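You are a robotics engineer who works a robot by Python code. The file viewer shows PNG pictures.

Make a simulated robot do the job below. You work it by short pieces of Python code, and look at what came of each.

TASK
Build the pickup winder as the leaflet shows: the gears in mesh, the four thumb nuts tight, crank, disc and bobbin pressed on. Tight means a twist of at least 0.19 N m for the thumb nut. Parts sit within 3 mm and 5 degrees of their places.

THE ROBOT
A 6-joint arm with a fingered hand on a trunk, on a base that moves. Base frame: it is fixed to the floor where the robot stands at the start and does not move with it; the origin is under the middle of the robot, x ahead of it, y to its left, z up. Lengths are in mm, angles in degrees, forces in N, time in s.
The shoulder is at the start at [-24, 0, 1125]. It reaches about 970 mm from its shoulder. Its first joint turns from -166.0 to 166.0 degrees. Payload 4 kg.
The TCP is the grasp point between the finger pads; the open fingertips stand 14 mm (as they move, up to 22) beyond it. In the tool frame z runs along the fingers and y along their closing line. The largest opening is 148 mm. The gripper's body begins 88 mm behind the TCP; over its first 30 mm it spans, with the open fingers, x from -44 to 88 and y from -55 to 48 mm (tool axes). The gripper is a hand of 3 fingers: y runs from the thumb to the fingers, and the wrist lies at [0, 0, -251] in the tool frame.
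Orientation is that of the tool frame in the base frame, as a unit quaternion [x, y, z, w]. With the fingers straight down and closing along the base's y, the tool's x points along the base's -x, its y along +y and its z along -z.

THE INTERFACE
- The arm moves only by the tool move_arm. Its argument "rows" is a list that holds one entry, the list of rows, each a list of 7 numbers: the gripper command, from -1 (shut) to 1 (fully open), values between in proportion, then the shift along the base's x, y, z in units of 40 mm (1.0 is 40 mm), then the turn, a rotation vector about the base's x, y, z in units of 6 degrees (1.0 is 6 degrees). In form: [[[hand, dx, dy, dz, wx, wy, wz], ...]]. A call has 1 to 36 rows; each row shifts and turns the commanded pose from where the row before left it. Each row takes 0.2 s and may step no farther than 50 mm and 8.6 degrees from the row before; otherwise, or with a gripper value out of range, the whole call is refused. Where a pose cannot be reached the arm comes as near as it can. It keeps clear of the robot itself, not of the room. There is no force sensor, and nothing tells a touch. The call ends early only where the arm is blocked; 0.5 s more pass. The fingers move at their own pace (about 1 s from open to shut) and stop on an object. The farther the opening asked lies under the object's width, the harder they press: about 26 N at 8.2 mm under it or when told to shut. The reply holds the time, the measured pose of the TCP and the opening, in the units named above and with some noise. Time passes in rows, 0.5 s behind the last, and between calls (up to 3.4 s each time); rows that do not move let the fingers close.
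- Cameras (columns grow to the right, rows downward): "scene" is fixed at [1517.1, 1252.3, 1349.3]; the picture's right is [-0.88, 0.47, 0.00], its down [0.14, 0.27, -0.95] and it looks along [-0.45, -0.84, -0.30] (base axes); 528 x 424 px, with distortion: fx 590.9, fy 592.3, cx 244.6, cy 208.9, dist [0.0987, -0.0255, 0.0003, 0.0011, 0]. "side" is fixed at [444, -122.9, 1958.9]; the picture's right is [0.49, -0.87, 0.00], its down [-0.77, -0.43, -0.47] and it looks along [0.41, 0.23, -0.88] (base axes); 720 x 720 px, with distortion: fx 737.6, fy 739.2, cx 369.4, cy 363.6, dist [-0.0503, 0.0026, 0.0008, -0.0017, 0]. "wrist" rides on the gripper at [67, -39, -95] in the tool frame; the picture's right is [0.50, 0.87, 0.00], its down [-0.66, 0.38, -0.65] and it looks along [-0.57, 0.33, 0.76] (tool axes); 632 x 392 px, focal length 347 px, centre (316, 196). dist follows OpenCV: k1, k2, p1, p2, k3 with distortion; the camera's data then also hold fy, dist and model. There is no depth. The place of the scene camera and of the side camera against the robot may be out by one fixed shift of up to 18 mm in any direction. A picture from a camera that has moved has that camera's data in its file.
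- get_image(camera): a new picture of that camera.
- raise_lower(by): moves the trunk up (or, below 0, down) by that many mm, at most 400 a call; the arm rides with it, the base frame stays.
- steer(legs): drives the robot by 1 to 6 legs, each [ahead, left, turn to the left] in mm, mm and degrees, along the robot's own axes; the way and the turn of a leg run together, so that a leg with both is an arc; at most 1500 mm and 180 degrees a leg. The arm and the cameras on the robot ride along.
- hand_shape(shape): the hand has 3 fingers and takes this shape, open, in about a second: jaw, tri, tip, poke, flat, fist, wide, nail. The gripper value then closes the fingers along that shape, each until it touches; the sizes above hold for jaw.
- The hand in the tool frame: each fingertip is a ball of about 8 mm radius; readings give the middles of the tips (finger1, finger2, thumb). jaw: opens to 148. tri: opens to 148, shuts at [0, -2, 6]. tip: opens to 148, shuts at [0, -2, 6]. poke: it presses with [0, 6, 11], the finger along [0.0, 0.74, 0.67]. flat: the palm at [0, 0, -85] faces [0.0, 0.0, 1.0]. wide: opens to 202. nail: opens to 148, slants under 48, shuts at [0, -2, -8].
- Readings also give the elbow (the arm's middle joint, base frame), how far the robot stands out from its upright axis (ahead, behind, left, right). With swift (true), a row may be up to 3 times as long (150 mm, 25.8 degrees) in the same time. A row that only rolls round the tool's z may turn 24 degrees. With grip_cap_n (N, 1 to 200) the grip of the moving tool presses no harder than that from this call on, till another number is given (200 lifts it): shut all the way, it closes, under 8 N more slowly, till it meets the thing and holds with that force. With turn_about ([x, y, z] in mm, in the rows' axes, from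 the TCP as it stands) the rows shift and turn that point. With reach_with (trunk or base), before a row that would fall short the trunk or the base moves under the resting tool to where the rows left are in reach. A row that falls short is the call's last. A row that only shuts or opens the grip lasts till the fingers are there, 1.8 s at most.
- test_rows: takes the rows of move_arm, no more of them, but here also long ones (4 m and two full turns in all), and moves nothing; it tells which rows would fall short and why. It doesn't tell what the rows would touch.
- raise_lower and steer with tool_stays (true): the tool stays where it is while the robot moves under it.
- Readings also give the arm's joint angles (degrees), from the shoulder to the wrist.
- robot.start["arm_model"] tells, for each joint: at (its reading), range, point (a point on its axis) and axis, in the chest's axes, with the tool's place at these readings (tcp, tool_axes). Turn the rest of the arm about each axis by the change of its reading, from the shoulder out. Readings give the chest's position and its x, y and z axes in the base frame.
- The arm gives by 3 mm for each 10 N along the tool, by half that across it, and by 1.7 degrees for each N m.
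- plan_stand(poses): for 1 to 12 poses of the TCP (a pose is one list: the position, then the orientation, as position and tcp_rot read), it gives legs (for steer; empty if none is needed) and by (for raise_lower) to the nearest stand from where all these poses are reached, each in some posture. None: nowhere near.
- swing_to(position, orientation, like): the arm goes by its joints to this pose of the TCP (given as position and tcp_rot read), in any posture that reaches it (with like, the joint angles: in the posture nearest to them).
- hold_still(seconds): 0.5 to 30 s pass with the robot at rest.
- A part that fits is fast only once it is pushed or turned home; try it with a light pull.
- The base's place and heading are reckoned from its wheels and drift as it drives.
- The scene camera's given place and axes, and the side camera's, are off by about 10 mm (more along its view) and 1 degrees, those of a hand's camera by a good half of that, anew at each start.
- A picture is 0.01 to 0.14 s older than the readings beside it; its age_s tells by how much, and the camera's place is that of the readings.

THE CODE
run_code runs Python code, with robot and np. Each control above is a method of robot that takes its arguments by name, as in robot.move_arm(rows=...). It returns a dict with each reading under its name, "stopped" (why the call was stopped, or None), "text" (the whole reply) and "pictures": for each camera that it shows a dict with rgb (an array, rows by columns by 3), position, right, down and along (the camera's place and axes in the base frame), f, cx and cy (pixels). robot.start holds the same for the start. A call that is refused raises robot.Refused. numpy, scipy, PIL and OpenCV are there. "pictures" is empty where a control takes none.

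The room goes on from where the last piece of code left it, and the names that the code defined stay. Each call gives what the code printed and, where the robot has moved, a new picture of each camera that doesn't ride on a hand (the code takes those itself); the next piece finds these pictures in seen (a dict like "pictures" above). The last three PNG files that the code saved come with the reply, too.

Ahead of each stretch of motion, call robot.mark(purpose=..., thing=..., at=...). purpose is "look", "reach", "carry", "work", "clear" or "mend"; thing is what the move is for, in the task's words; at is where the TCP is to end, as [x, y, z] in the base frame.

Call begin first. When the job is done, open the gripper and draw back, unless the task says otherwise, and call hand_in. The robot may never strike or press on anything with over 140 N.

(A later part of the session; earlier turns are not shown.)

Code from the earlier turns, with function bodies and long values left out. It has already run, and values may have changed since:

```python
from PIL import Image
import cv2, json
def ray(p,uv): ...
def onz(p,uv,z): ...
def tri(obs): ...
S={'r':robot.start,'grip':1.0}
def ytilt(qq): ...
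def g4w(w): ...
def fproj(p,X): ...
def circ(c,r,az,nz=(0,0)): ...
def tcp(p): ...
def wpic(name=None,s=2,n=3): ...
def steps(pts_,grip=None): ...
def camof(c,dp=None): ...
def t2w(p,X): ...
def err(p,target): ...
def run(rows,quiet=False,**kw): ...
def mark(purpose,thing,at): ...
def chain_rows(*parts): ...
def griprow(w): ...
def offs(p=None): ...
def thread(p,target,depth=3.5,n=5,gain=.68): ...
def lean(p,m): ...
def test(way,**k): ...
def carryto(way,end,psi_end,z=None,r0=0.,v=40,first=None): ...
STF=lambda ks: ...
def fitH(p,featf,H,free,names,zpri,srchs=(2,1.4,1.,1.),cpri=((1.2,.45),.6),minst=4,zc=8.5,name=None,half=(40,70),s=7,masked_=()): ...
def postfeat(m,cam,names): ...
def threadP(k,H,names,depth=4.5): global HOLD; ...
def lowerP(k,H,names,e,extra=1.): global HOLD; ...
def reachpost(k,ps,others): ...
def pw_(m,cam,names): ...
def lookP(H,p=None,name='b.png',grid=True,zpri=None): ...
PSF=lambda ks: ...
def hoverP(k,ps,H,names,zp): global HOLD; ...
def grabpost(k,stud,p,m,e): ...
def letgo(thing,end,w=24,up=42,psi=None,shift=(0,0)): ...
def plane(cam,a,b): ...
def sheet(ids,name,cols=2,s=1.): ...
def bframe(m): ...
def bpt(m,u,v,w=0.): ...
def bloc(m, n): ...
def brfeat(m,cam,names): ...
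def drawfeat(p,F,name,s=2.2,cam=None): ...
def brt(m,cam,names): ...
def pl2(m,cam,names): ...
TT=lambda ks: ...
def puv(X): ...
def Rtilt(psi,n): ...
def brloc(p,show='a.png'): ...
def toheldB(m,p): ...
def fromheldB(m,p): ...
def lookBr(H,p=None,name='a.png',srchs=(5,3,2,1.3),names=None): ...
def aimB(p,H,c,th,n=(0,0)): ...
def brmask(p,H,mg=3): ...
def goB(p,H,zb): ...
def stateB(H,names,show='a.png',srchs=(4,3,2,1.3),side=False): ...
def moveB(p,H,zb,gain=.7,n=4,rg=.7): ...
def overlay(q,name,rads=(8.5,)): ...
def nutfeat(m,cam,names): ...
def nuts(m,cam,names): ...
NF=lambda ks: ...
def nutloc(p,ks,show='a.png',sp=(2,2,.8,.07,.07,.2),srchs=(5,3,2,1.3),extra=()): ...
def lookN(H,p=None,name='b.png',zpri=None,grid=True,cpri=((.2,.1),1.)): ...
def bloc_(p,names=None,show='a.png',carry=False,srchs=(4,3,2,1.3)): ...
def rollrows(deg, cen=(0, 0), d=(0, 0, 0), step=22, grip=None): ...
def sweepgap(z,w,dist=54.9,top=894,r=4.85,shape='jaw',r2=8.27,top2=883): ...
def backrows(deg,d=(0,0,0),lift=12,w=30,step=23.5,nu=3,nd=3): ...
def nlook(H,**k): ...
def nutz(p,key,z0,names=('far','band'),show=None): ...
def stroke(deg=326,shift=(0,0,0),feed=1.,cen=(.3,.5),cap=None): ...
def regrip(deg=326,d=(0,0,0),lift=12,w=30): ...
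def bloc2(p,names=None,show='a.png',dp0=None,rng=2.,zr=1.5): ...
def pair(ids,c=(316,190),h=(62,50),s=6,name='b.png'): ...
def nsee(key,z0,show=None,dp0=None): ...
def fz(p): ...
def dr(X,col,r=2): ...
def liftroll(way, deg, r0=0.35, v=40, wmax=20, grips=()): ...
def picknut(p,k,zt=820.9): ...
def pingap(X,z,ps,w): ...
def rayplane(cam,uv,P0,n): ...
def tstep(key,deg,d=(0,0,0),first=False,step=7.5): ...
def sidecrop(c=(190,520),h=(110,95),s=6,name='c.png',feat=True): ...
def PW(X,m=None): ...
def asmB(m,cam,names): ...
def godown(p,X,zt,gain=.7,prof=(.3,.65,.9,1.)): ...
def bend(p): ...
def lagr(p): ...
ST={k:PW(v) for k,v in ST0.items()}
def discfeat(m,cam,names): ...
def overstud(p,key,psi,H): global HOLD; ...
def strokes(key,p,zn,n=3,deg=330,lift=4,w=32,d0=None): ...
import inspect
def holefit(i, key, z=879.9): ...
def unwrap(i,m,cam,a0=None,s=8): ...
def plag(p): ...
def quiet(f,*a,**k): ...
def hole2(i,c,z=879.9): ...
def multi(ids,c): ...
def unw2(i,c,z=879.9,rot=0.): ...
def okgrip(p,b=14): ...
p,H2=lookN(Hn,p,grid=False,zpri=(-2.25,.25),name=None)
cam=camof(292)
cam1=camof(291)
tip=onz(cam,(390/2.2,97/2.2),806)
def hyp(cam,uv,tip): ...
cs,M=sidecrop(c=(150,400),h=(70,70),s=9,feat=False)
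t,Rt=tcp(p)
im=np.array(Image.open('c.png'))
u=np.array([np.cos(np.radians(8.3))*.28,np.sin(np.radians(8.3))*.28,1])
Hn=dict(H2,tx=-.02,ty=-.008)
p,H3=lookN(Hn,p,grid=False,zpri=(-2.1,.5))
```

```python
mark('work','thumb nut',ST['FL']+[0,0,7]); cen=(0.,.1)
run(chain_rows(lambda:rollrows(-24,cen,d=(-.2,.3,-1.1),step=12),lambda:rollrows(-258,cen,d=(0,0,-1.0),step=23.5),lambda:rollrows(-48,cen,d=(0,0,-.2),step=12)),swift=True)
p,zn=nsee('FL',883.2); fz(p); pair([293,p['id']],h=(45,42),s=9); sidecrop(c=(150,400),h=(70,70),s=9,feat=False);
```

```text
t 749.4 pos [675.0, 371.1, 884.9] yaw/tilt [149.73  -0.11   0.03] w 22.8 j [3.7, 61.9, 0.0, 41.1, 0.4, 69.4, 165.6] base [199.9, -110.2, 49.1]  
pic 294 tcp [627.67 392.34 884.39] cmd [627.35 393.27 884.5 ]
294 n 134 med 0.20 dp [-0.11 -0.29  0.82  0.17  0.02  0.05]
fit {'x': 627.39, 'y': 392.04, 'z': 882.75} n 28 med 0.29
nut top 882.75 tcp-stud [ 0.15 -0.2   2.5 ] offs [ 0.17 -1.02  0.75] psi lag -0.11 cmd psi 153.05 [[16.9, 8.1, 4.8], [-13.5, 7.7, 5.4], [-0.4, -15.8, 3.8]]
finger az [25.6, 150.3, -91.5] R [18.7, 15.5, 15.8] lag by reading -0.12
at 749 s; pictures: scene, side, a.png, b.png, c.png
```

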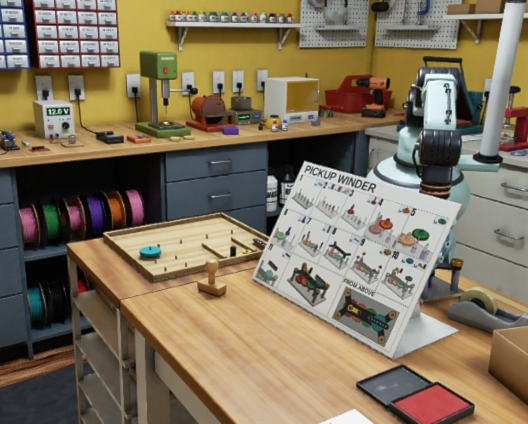

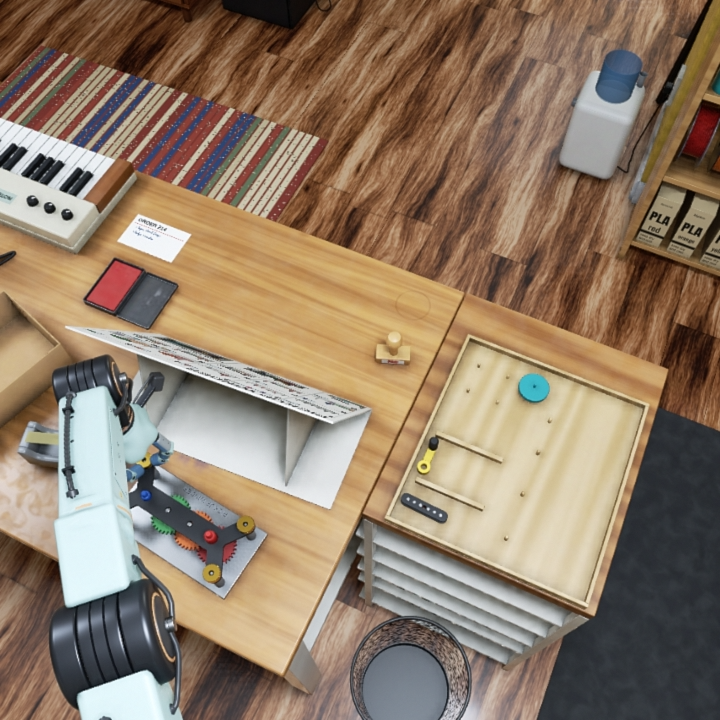

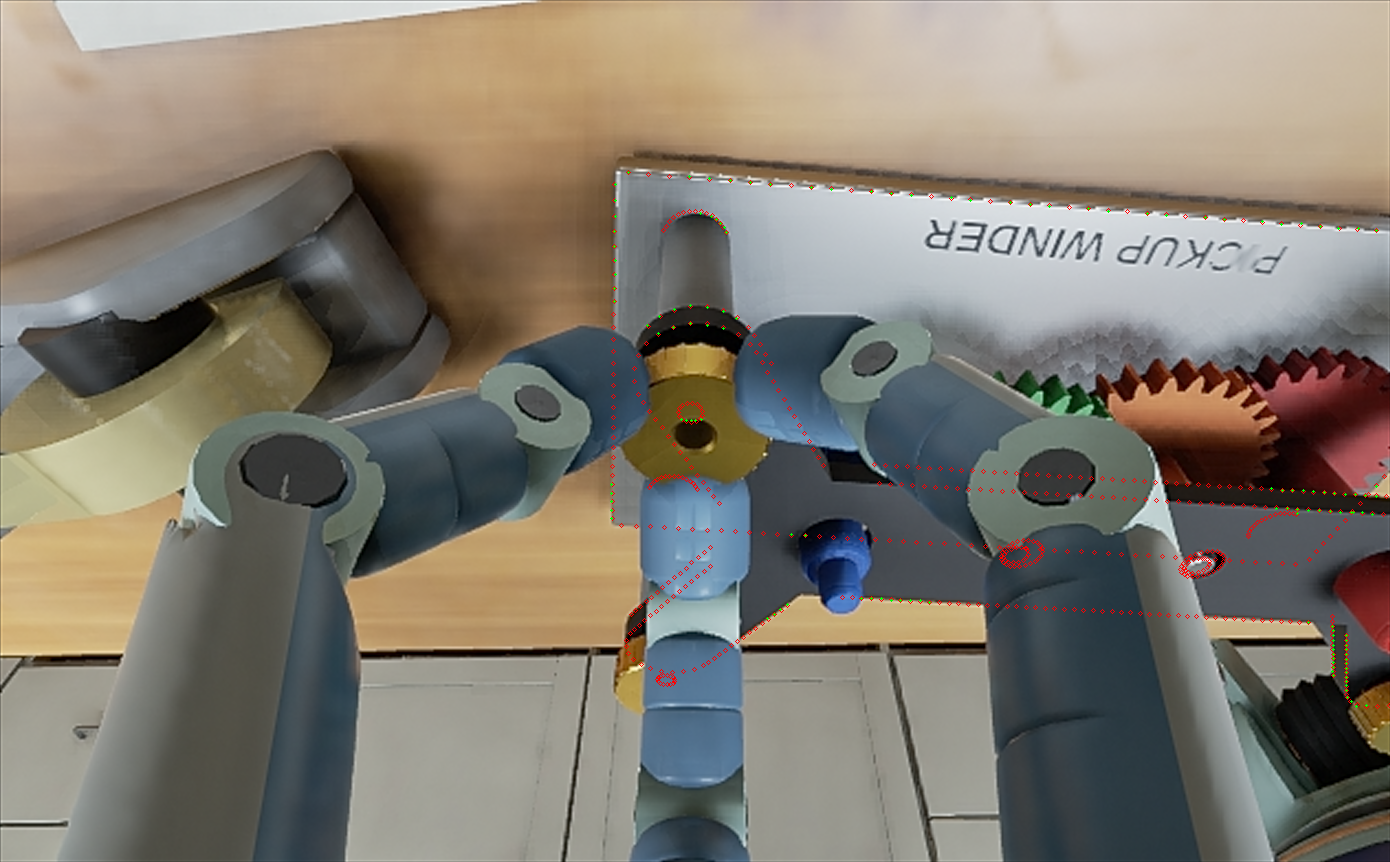

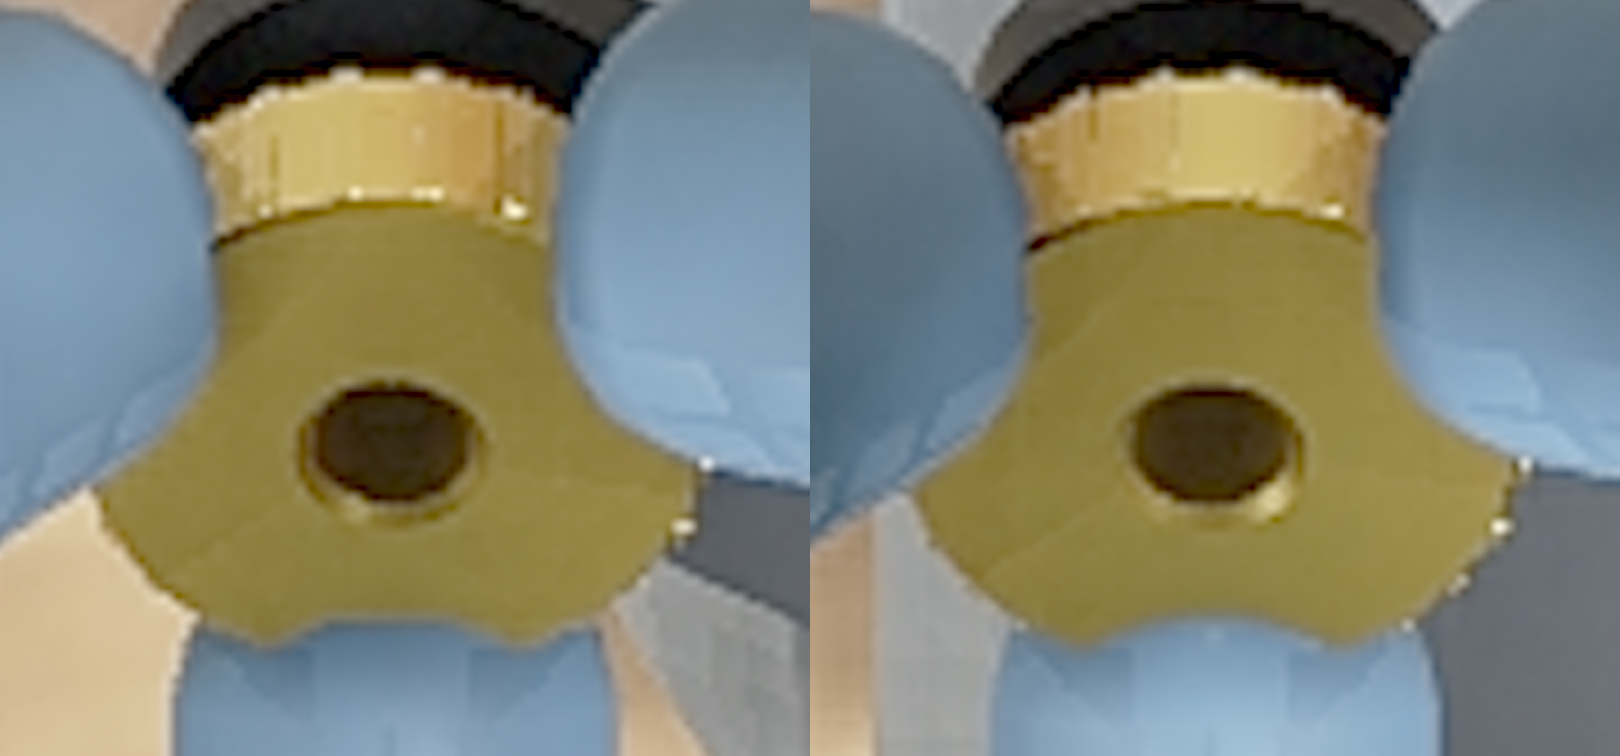

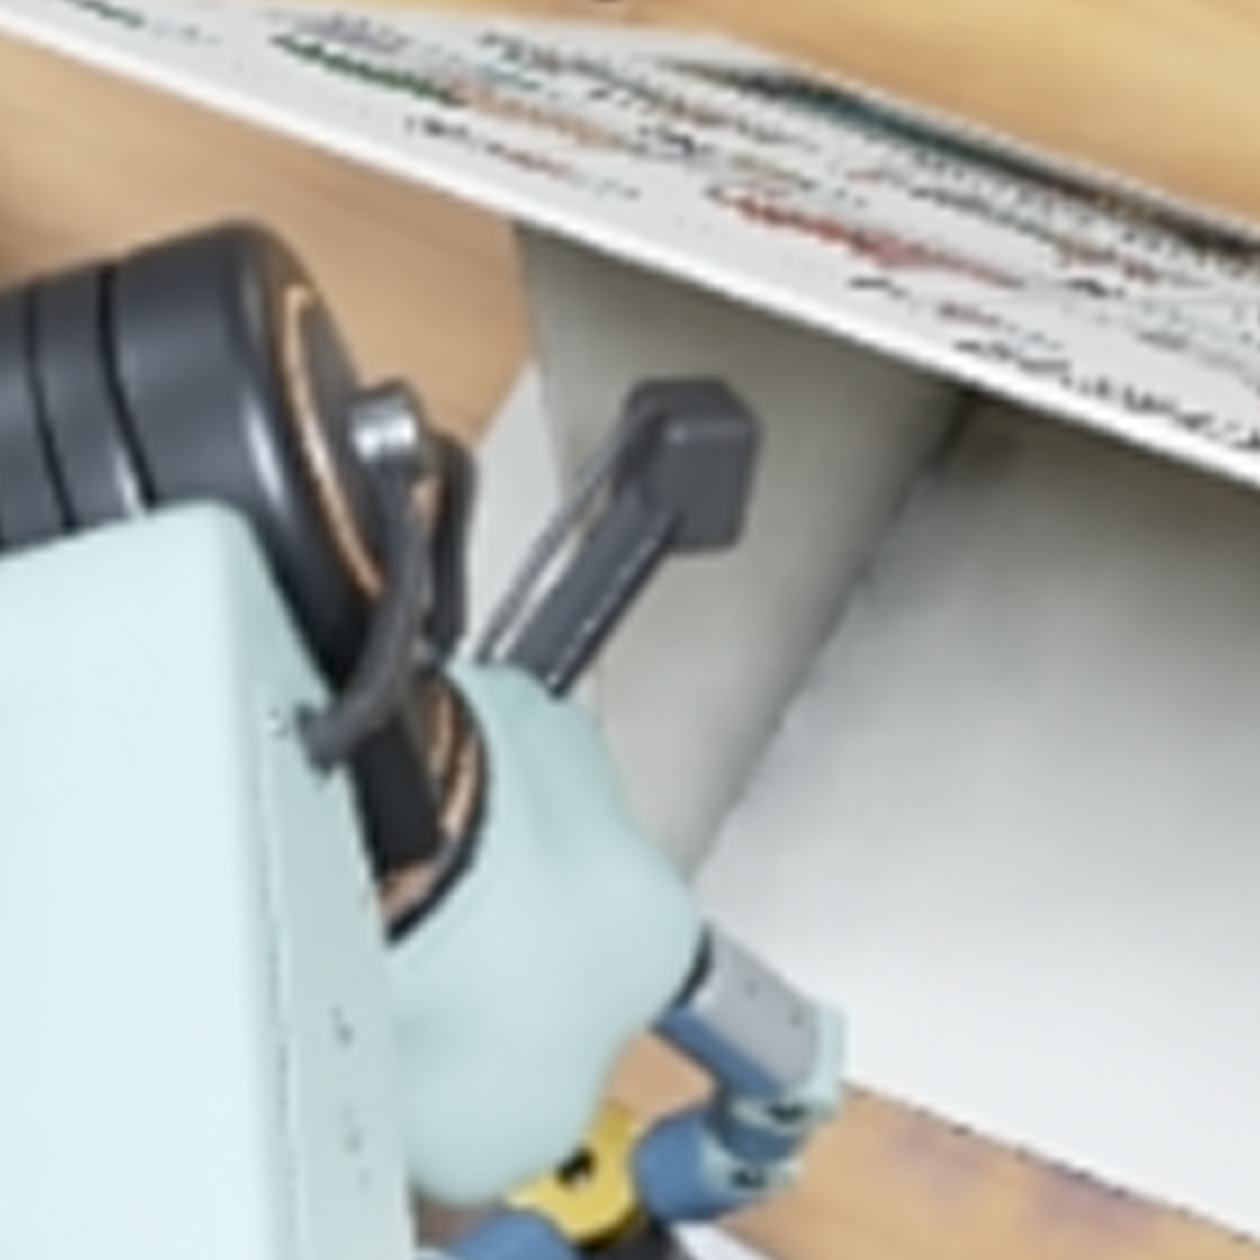

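```python
def centred(key,zn):
    p=wpic(); quiet(bloc2,p,show=None); m,cam=hole2(p['id'],ST[key],zn); e=np.r_[[m['x'],m['y']]-t2w(p,[.2,.1,0])[:2],zn+2.2-tcp(p)[0][2]]; print('   nut',round(m['x'],2),round(m['y'],2),'to centre',e.round(2)); return p,e
def stroke2(key,zn,deg,w=16,cap=11,feed=.95,step=23.5):
    p,e=centred(key,zn); sh=np.clip(e*.7,-2,2)
    pre=steps([S['cp']+sh],grip=g4w(w)) if np.linalg.norm(e)>.7 else []
    rows=chain_rows(lambda:pre+griprow(w),lambda:rollrows(-deg,cen=(.2,.1),d=(0,0,-feed*deg/360),step=step,grip=g4w(w)))
    run(rows,swift=True,grip_cap_n=cap); p,z=nsee(key,zn-deg/360); fz(p); return p,z
zn=883.0; ids=[p['id']]
for k in range(3):
    regrip(330,d=(0,0,.6 if k==0 else 0),lift=4,w=33); z0=zn; p,z=stroke2('FL',zn,330,feed=.95 if k<2 else .7); ids.append(p['id']); zn=z0-.92
    if S['r']['stopped'] or abs(z-zn)>.6 or not okgrip(p,12): print('check'); break
pair(ids,h=(45,42),s=9)
```

```text
t 753.8 pos [675.5, 371.2, 883.0] yaw/tilt [119.9   -0.06  -0.1 ] w 33.0 j [3.7, 62.3, 0.0, 40.5, 0.4, 69.7, -164.6] base [199.9, -110.2, 49.1]  
pic 295 tcp [627.77 392.93 883.15] cmd [627.35 393.27 885.1 ]
   nut 627.5 391.6 to centre [ 0.46 -1.49  1.48]
t 757.7 pos [675.7, 370.0, 884.5] yaw/tilt [149.62  -0.13   0.39] w 24.4 j [3.8, 62.3, 0.0, 40.6, 0.7, 69.9, 165.3] base [199.9, -110.2, 49.1]  
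pic 296 tcp [627.42 391.81 882.74] cmd [627.7  392.33 885.27]
296 n 137 med 0.22 dp [-0.08 -0.1   0.66  0.17  0.01 -0.  ]
fit {'x': 627.43, 'y': 392.0, 'z': 881.82} n 27 med 0.22
nut top 881.82 tcp-stud [-0.06 -0.43  1.61] offs [-0.4  -0.33 -1.84] psi lag -0.13 cmd psi 153.05 [[17.5, 8.1, 5.5], [-15.3, 8.3, 4.7], [-0.3, -17.9, 5.0]]
finger az [24.8, 151.5, -91.0] R [19.3, 17.4, 17.9] lag by reading -0.23
t 762.0 pos [675.9, 371.5, 882.6] yaw/tilt [119.9    0.02   0.26] w 34.3 j [3.8, 62.3, 0.0, 40.4, 0.7, 69.9, -164.8] base [199.9, -110.2, 49.1]  
pic 297 tcp [627.84 393.26 883.07] cmd [627.7  392.33 885.27]
   nut 627.53 391.73 to centre [ 0.32 -0.28  0.82]
t 766.1 pos [676.0, 371.2, 882.1] yaw/tilt [149.73   0.11  -0.03] w 22.4 j [3.8, 61.9, 0.0, 41.3, 0.7, 69.1, 165.3] base [199.9, -110.2, 49.1]  
pic 298 tcp [628.13 392.53 882.45] cmd [627.95 392.25 884.97]
298 n 142 med 0.24 dp [-0.28 -0.56  0.44  0.16  0.05 -0.02]
fit {'x': 627.35, 'y': 392.05, 'z': 880.83} n 25 med 0.28
nut top 880.83 tcp-stud [ 0.41 -0.2   2.14] offs [-0.18 -0.01 -2.  ] psi lag -0.15 cmd psi 153.05 [[17.2, 9.6, 6.3], [-15.0, 9.7, 5.1], [0.3, -18.5, 4.9]]
finger az [29.2, 147.1, -89.1] R [19.7, 17.9, 18.5] lag by reading -0.12
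t 770.4 pos [676.8, 372.3, 881.6] yaw/tilt [119.84   0.06   0.1 ] w 33.2 j [3.8, 62.2, 0.0, 40.9, 0.7, 69.3, -164.8] base [199.9, -110.2, 49.1]  
pic 299 tcp [627.98 393.16 881.63] cmd [627.95 392.25 884.97]
   nut 627.54 391.71 to centre [ 0.13 -0.93  0.89]
t 775.4 pos [676.3, 371.0, 881.9] yaw/tilt [150.09  -0.11   0.03] w 22.3 j [3.8, 62.2, 0.0, 40.8, 0.5, 69.5, 165.0] base [199.9, -110.2, 49.1]  
pic 300 tcp [628.55 392.29 881.66] cmd [628.08 391.71 884.95]
300 n 143 med 0.24 dp [-0.14  0.25  0.9   0.12  0.03  0.04]
fit {'x': 627.41, 'y': 392.08, 'z': 880.08} n 28 med 0.26
nut top 880.08 tcp-stud [0.96 0.23 2.53] offs [ 0.26  0.96 -2.34] psi lag 0.28 cmd psi 153.05 [[15.9, 10.0, 5.2], [-16.8, 9.0, 4.1], [0.5, -17.2, 4.5]]
finger az [32.2, 151.8, -88.3] R [18.8, 19.1, 17.2] lag by reading 0.24
at 775 s; pictures: scene, side, a.png, b.png
```

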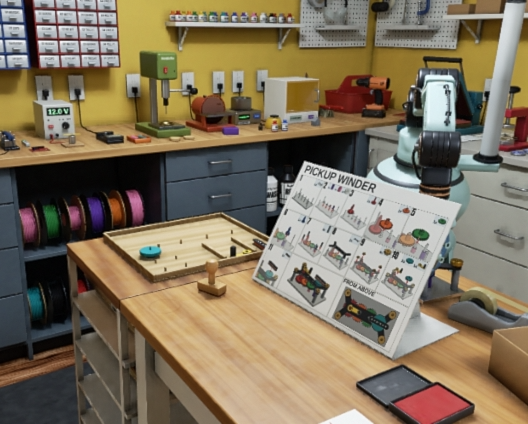

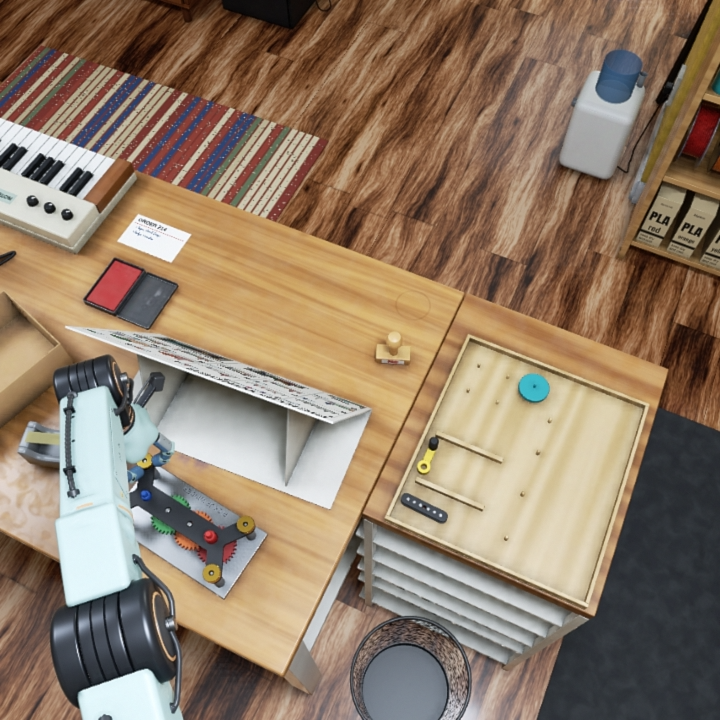

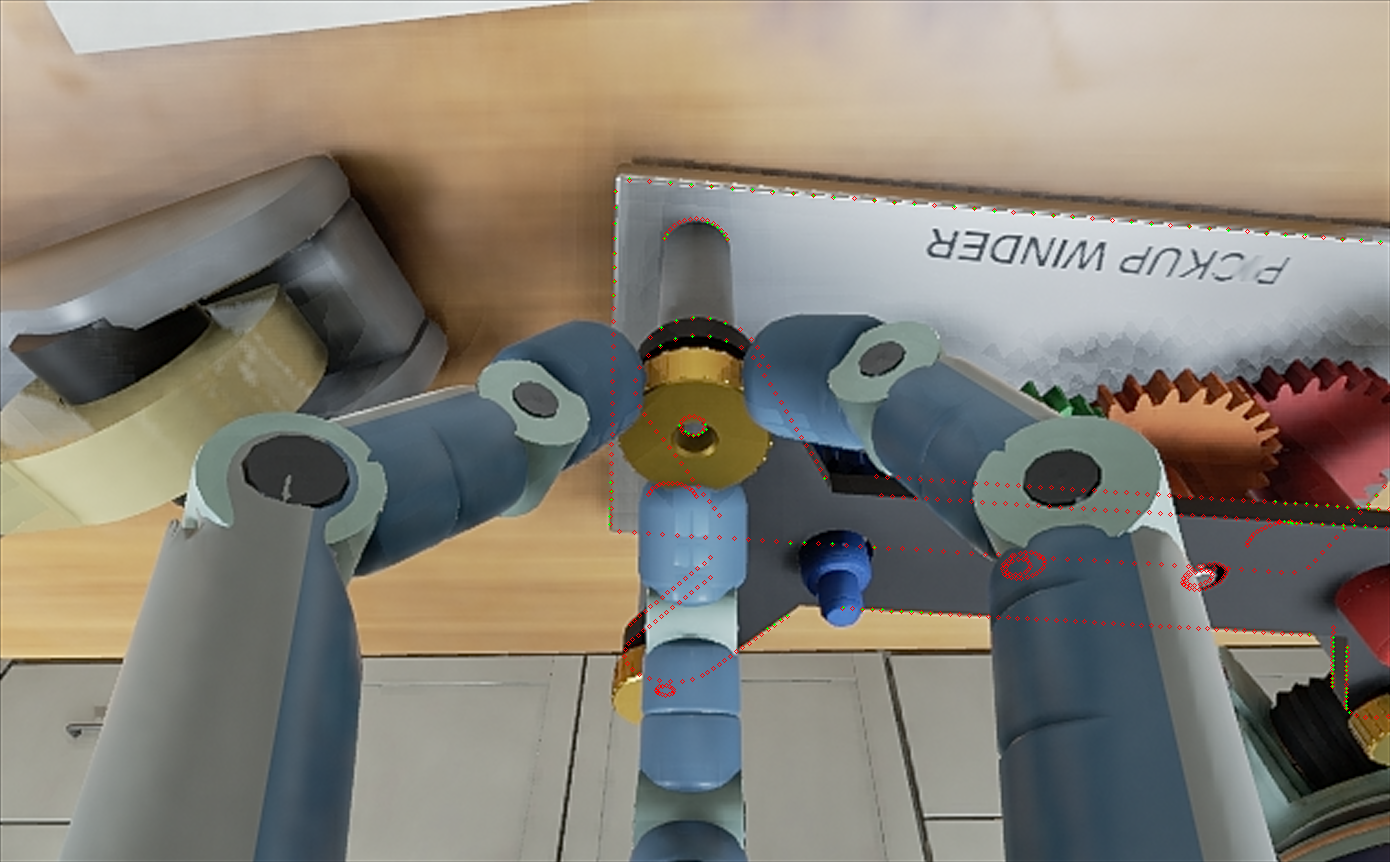

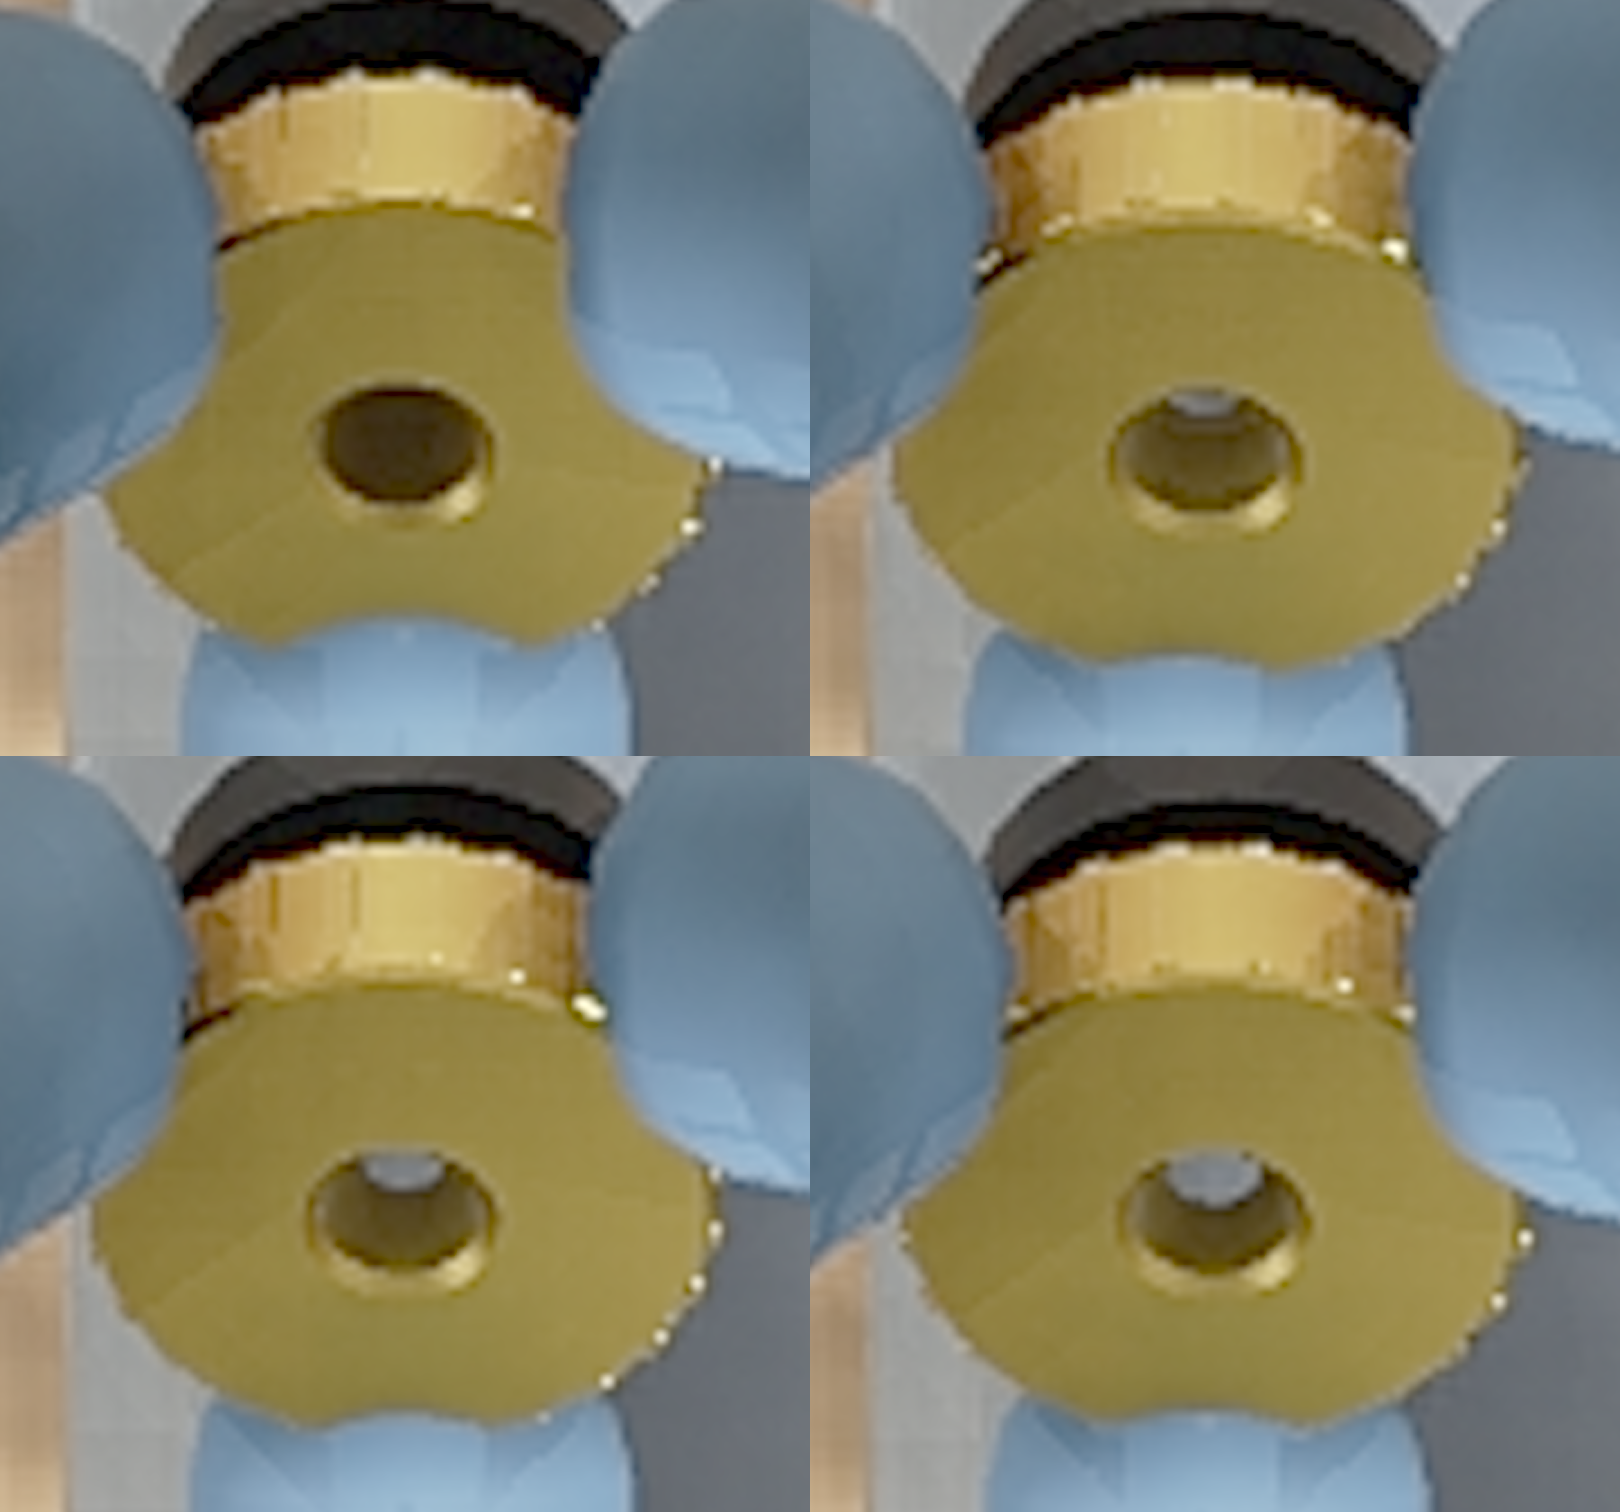

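```python
regrip(330,d=(0,-.3,0),lift=4,w=33); p,z=stroke2('FL',880.2,120,w=15,cap=16,feed=.7,step=20); ids=[p['id']]
for k in range(3):
    if not okgrip(p,7) or plag(p)>.35: break
    p=tstep('FL',22.5,step=7.5); ids.append(p['id'])
ims=[unw2(i,ST['FL'],880.) for i in [300,301]+ids]
Image.fromarray(cv2.resize(np.vstack([np.pad(a,((0,4),(0,0),(0,0))) for a in ims]),None,fx=1.4,fy=1.2)).save('c.png'); pair(ids,h=(45,42),s=9)
```

```text
t 779.8 pos [675.3, 368.7, 884.2] yaw/tilt [119.84  -0.16  -0.04] w 34.3 j [3.8, 61.7, 0.0, 41.6, 0.4, 69.2, -164.7] base [199.9, -110.2, 49.1]  
pic 301 tcp [627.78 390.54 883.76] cmd [628.08 391.41 884.95]
   nut 627.54 391.85 to centre [ 0.14  1.38 -1.74]
t 781.9 pos [676.6, 371.1, 882.0] yaw/tilt [-0.46 -0.34  0.  ] w 22.6 j [3.8, 62.4, 0.0, 40.4, 0.3, 69.8, -44.4] base [199.9, -110.2, 49.1]  
pic 302 tcp [628.88 390.98 881.97] cmd [627.79 392.38 883.5 ]
302 n 66 med 0.14 dp [-0.88  0.56 -0.2   0.01  0.1   0.27]
fit {'x': 627.65, 'y': 392.06, 'z': 879.49} n 28 med 0.47
nut top 879.49 tcp-stud [ 0.23 -0.6   2.16] offs [-0.19 -0.54 -1.85] psi lag -0.04 cmd psi 3.05 [[16.2, 8.4, 4.7], [-14.0, 9.8, 5.0], [0.0, -17.5, 4.9]]
finger az [27.4, 145.0, -90.0] R [18.2, 17.1, 17.5] lag by reading -0.31
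pic 303 tcp [627.69 391.9  881.46] cmd [627.73 392.51 883.5 ]
303 n 123 med 0.21 dp [-1.32  0.95  1.12  0.04  0.04  0.13]
  j7 -22.0 tcp-stud [-1.15  0.59  2.83] pic lag 0.01 finger az [27.3, 139.3, -90.0] R [16.8, 16.9, 17.5] lag by reading -0.19
at 783 s; pictures: scene, side, a.png, c.png, b.png
```

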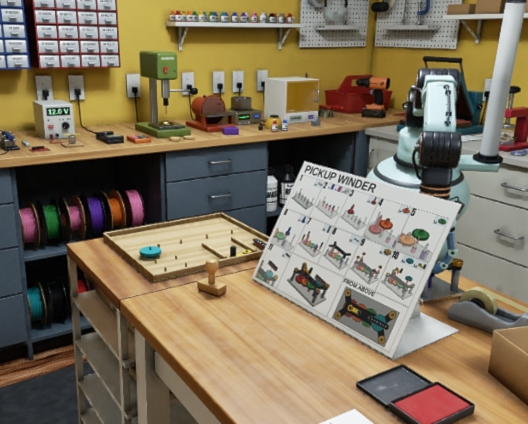

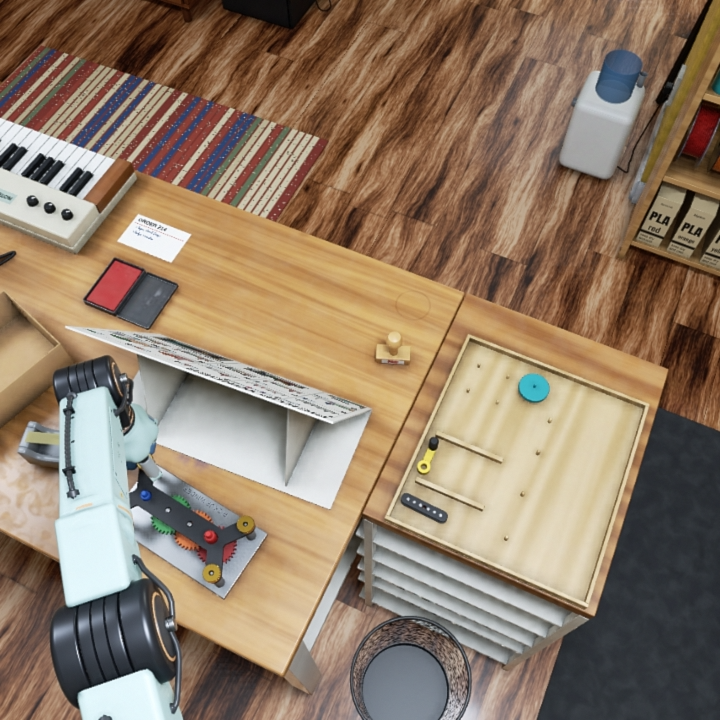

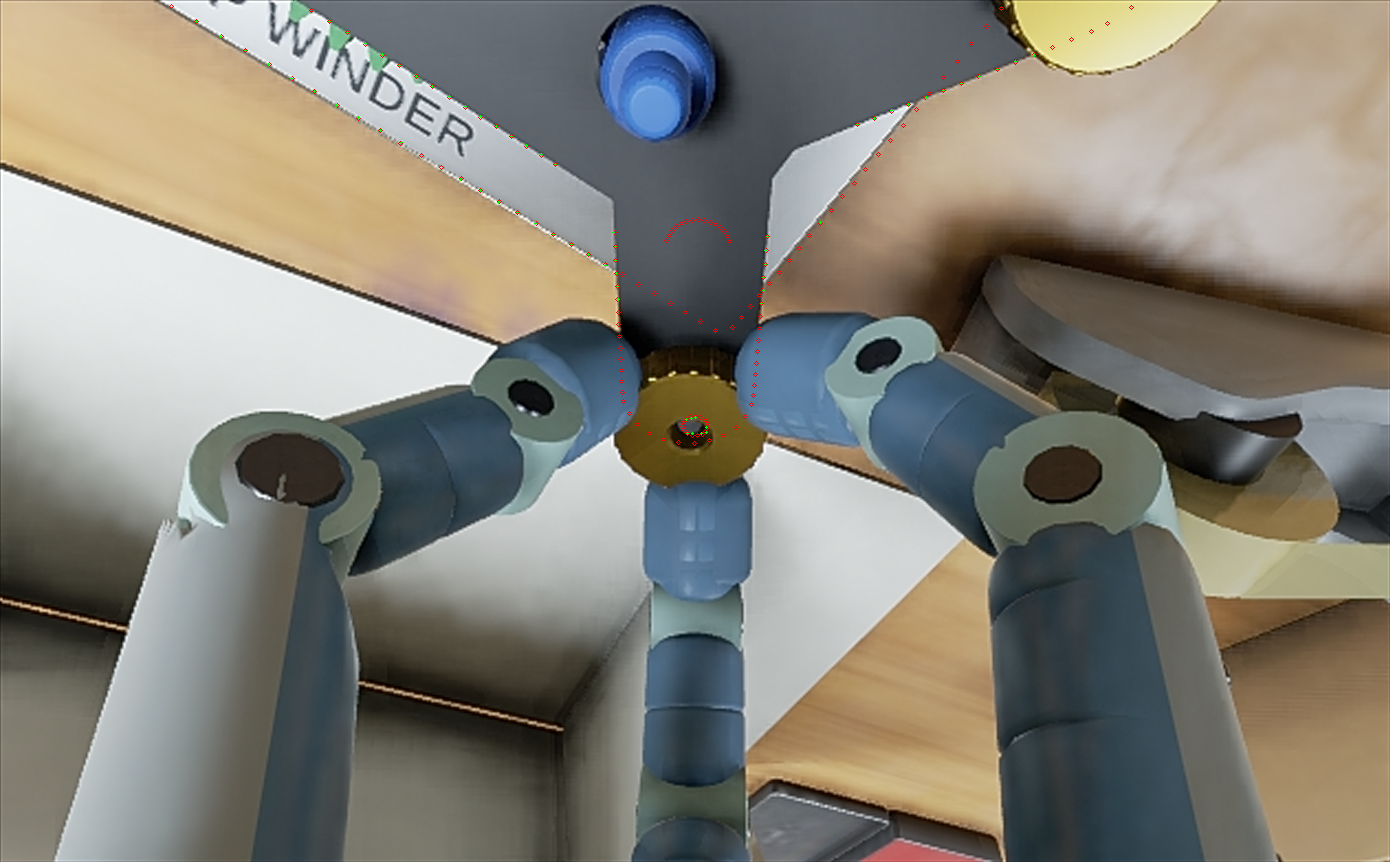

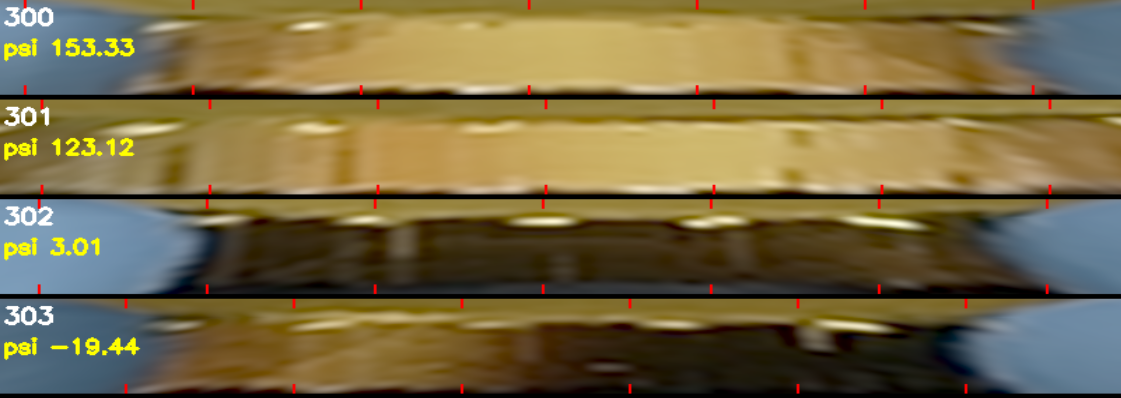

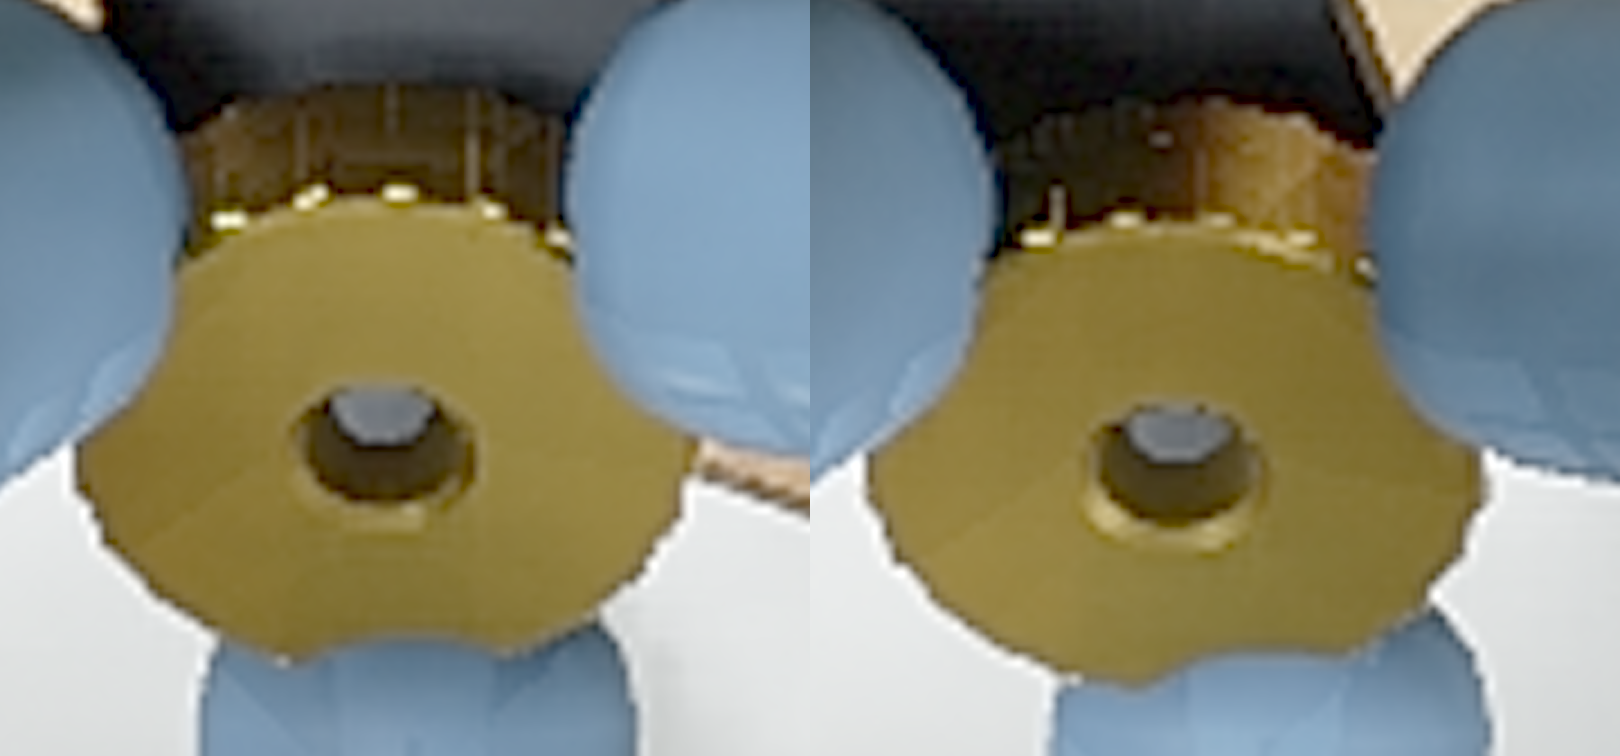

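```python
ids=[p['id']]
run(griprow(8),grip_cap_n=200); p=wpic(); quiet(bloc2,p,show=None); fz(p); print(p['r']['width'],'plag %.2f'%plag(p)); ids.append(p['id'])
for k in range(5):
    if not okgrip(p,16): break
    p=tstep('FL',6,step=6,d=(.3,-.1,0) if k==0 else (0,0,0)); ids.append(p['id']); print('   w',p['r']['width'],'yaw',ytilt(p['r']['tcp_rot'])[0],'pos',p['r']['position'])
    if plag(p)>.55: break
ims=[unw2(i,ST['FL'],880.) for i in ids]
Image.fromarray(cv2.resize(np.vstack([np.pad(a,((0,4),(0,0),(0,0))) for a in ims]),None,fx=1.4,fy=1.2)).save('c.png'); pair(ids[-4:],h=(45,42),s=9)
```

```text
t 783.4 pos [675.5, 372.7, 881.5] yaw/tilt [-22.6   -0.27  -0.18] w 22.9 j [3.7, 62.4, 0.0, 40.7, 0.3, 69.5, -22.0] base [199.8, -110.2, 49.1]  
pic 304 tcp [627.36 391.9  881.04] cmd [627.73 392.51 883.5 ]
finger az [31.7, 139.3, -90.0] R [16.6, 16.9, 17.5] lag by reading 0.05
22.9 plag 0.07
pic 305 tcp [627.48 391.91 880.94] cmd [628.02 392.44 883.5 ]
305 n 134 med 0.20 dp [-0.84  0.4   0.39  0.04  0.01  0.11]
  j7 -16.4 tcp-stud [-0.77  0.07  1.62] pic lag 0.33 finger az [31.7, 139.3, -90.0] R [16.6, 16.9, 17.5] lag by reading 0.27
   w 23.3 yaw -28.38 pos [675.7, 372.5, 881.5]
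pic 306 tcp [628.15 391.76 881.23] cmd [628.02 392.48 883.5 ]
306 n 160 med 0.31 dp [-1.56  1.    0.84  0.14 -0.05  0.01]
  j7 -10.6 tcp-stud [-0.76  0.48  2.43] pic lag 0.46 finger az [31.7, 139.3, -90.0] R [16.6, 16.9, 17.5] lag by reading 0.46
   w 23.3 yaw -34.19 pos [675.9, 372.5, 881.5]
pic 307 tcp [627.86 392.2  881.32] cmd [628.02 392.52 883.5 ]
307 n 180 med 0.28 dp [-1.39  0.42  0.79  0.18 -0.07  0.15]
  j7 -4.6 tcp-stud [-0.78  0.62  2.46] pic lag 0.65 finger az [31.7, 139.3, -90.0] R [16.6, 16.9, 17.5] lag by reading 0.41
   w 23.2 yaw -40.24 pos [675.9, 372.6, 881.6]
at 785 s; pictures: scene, side, c.png, b.png
```

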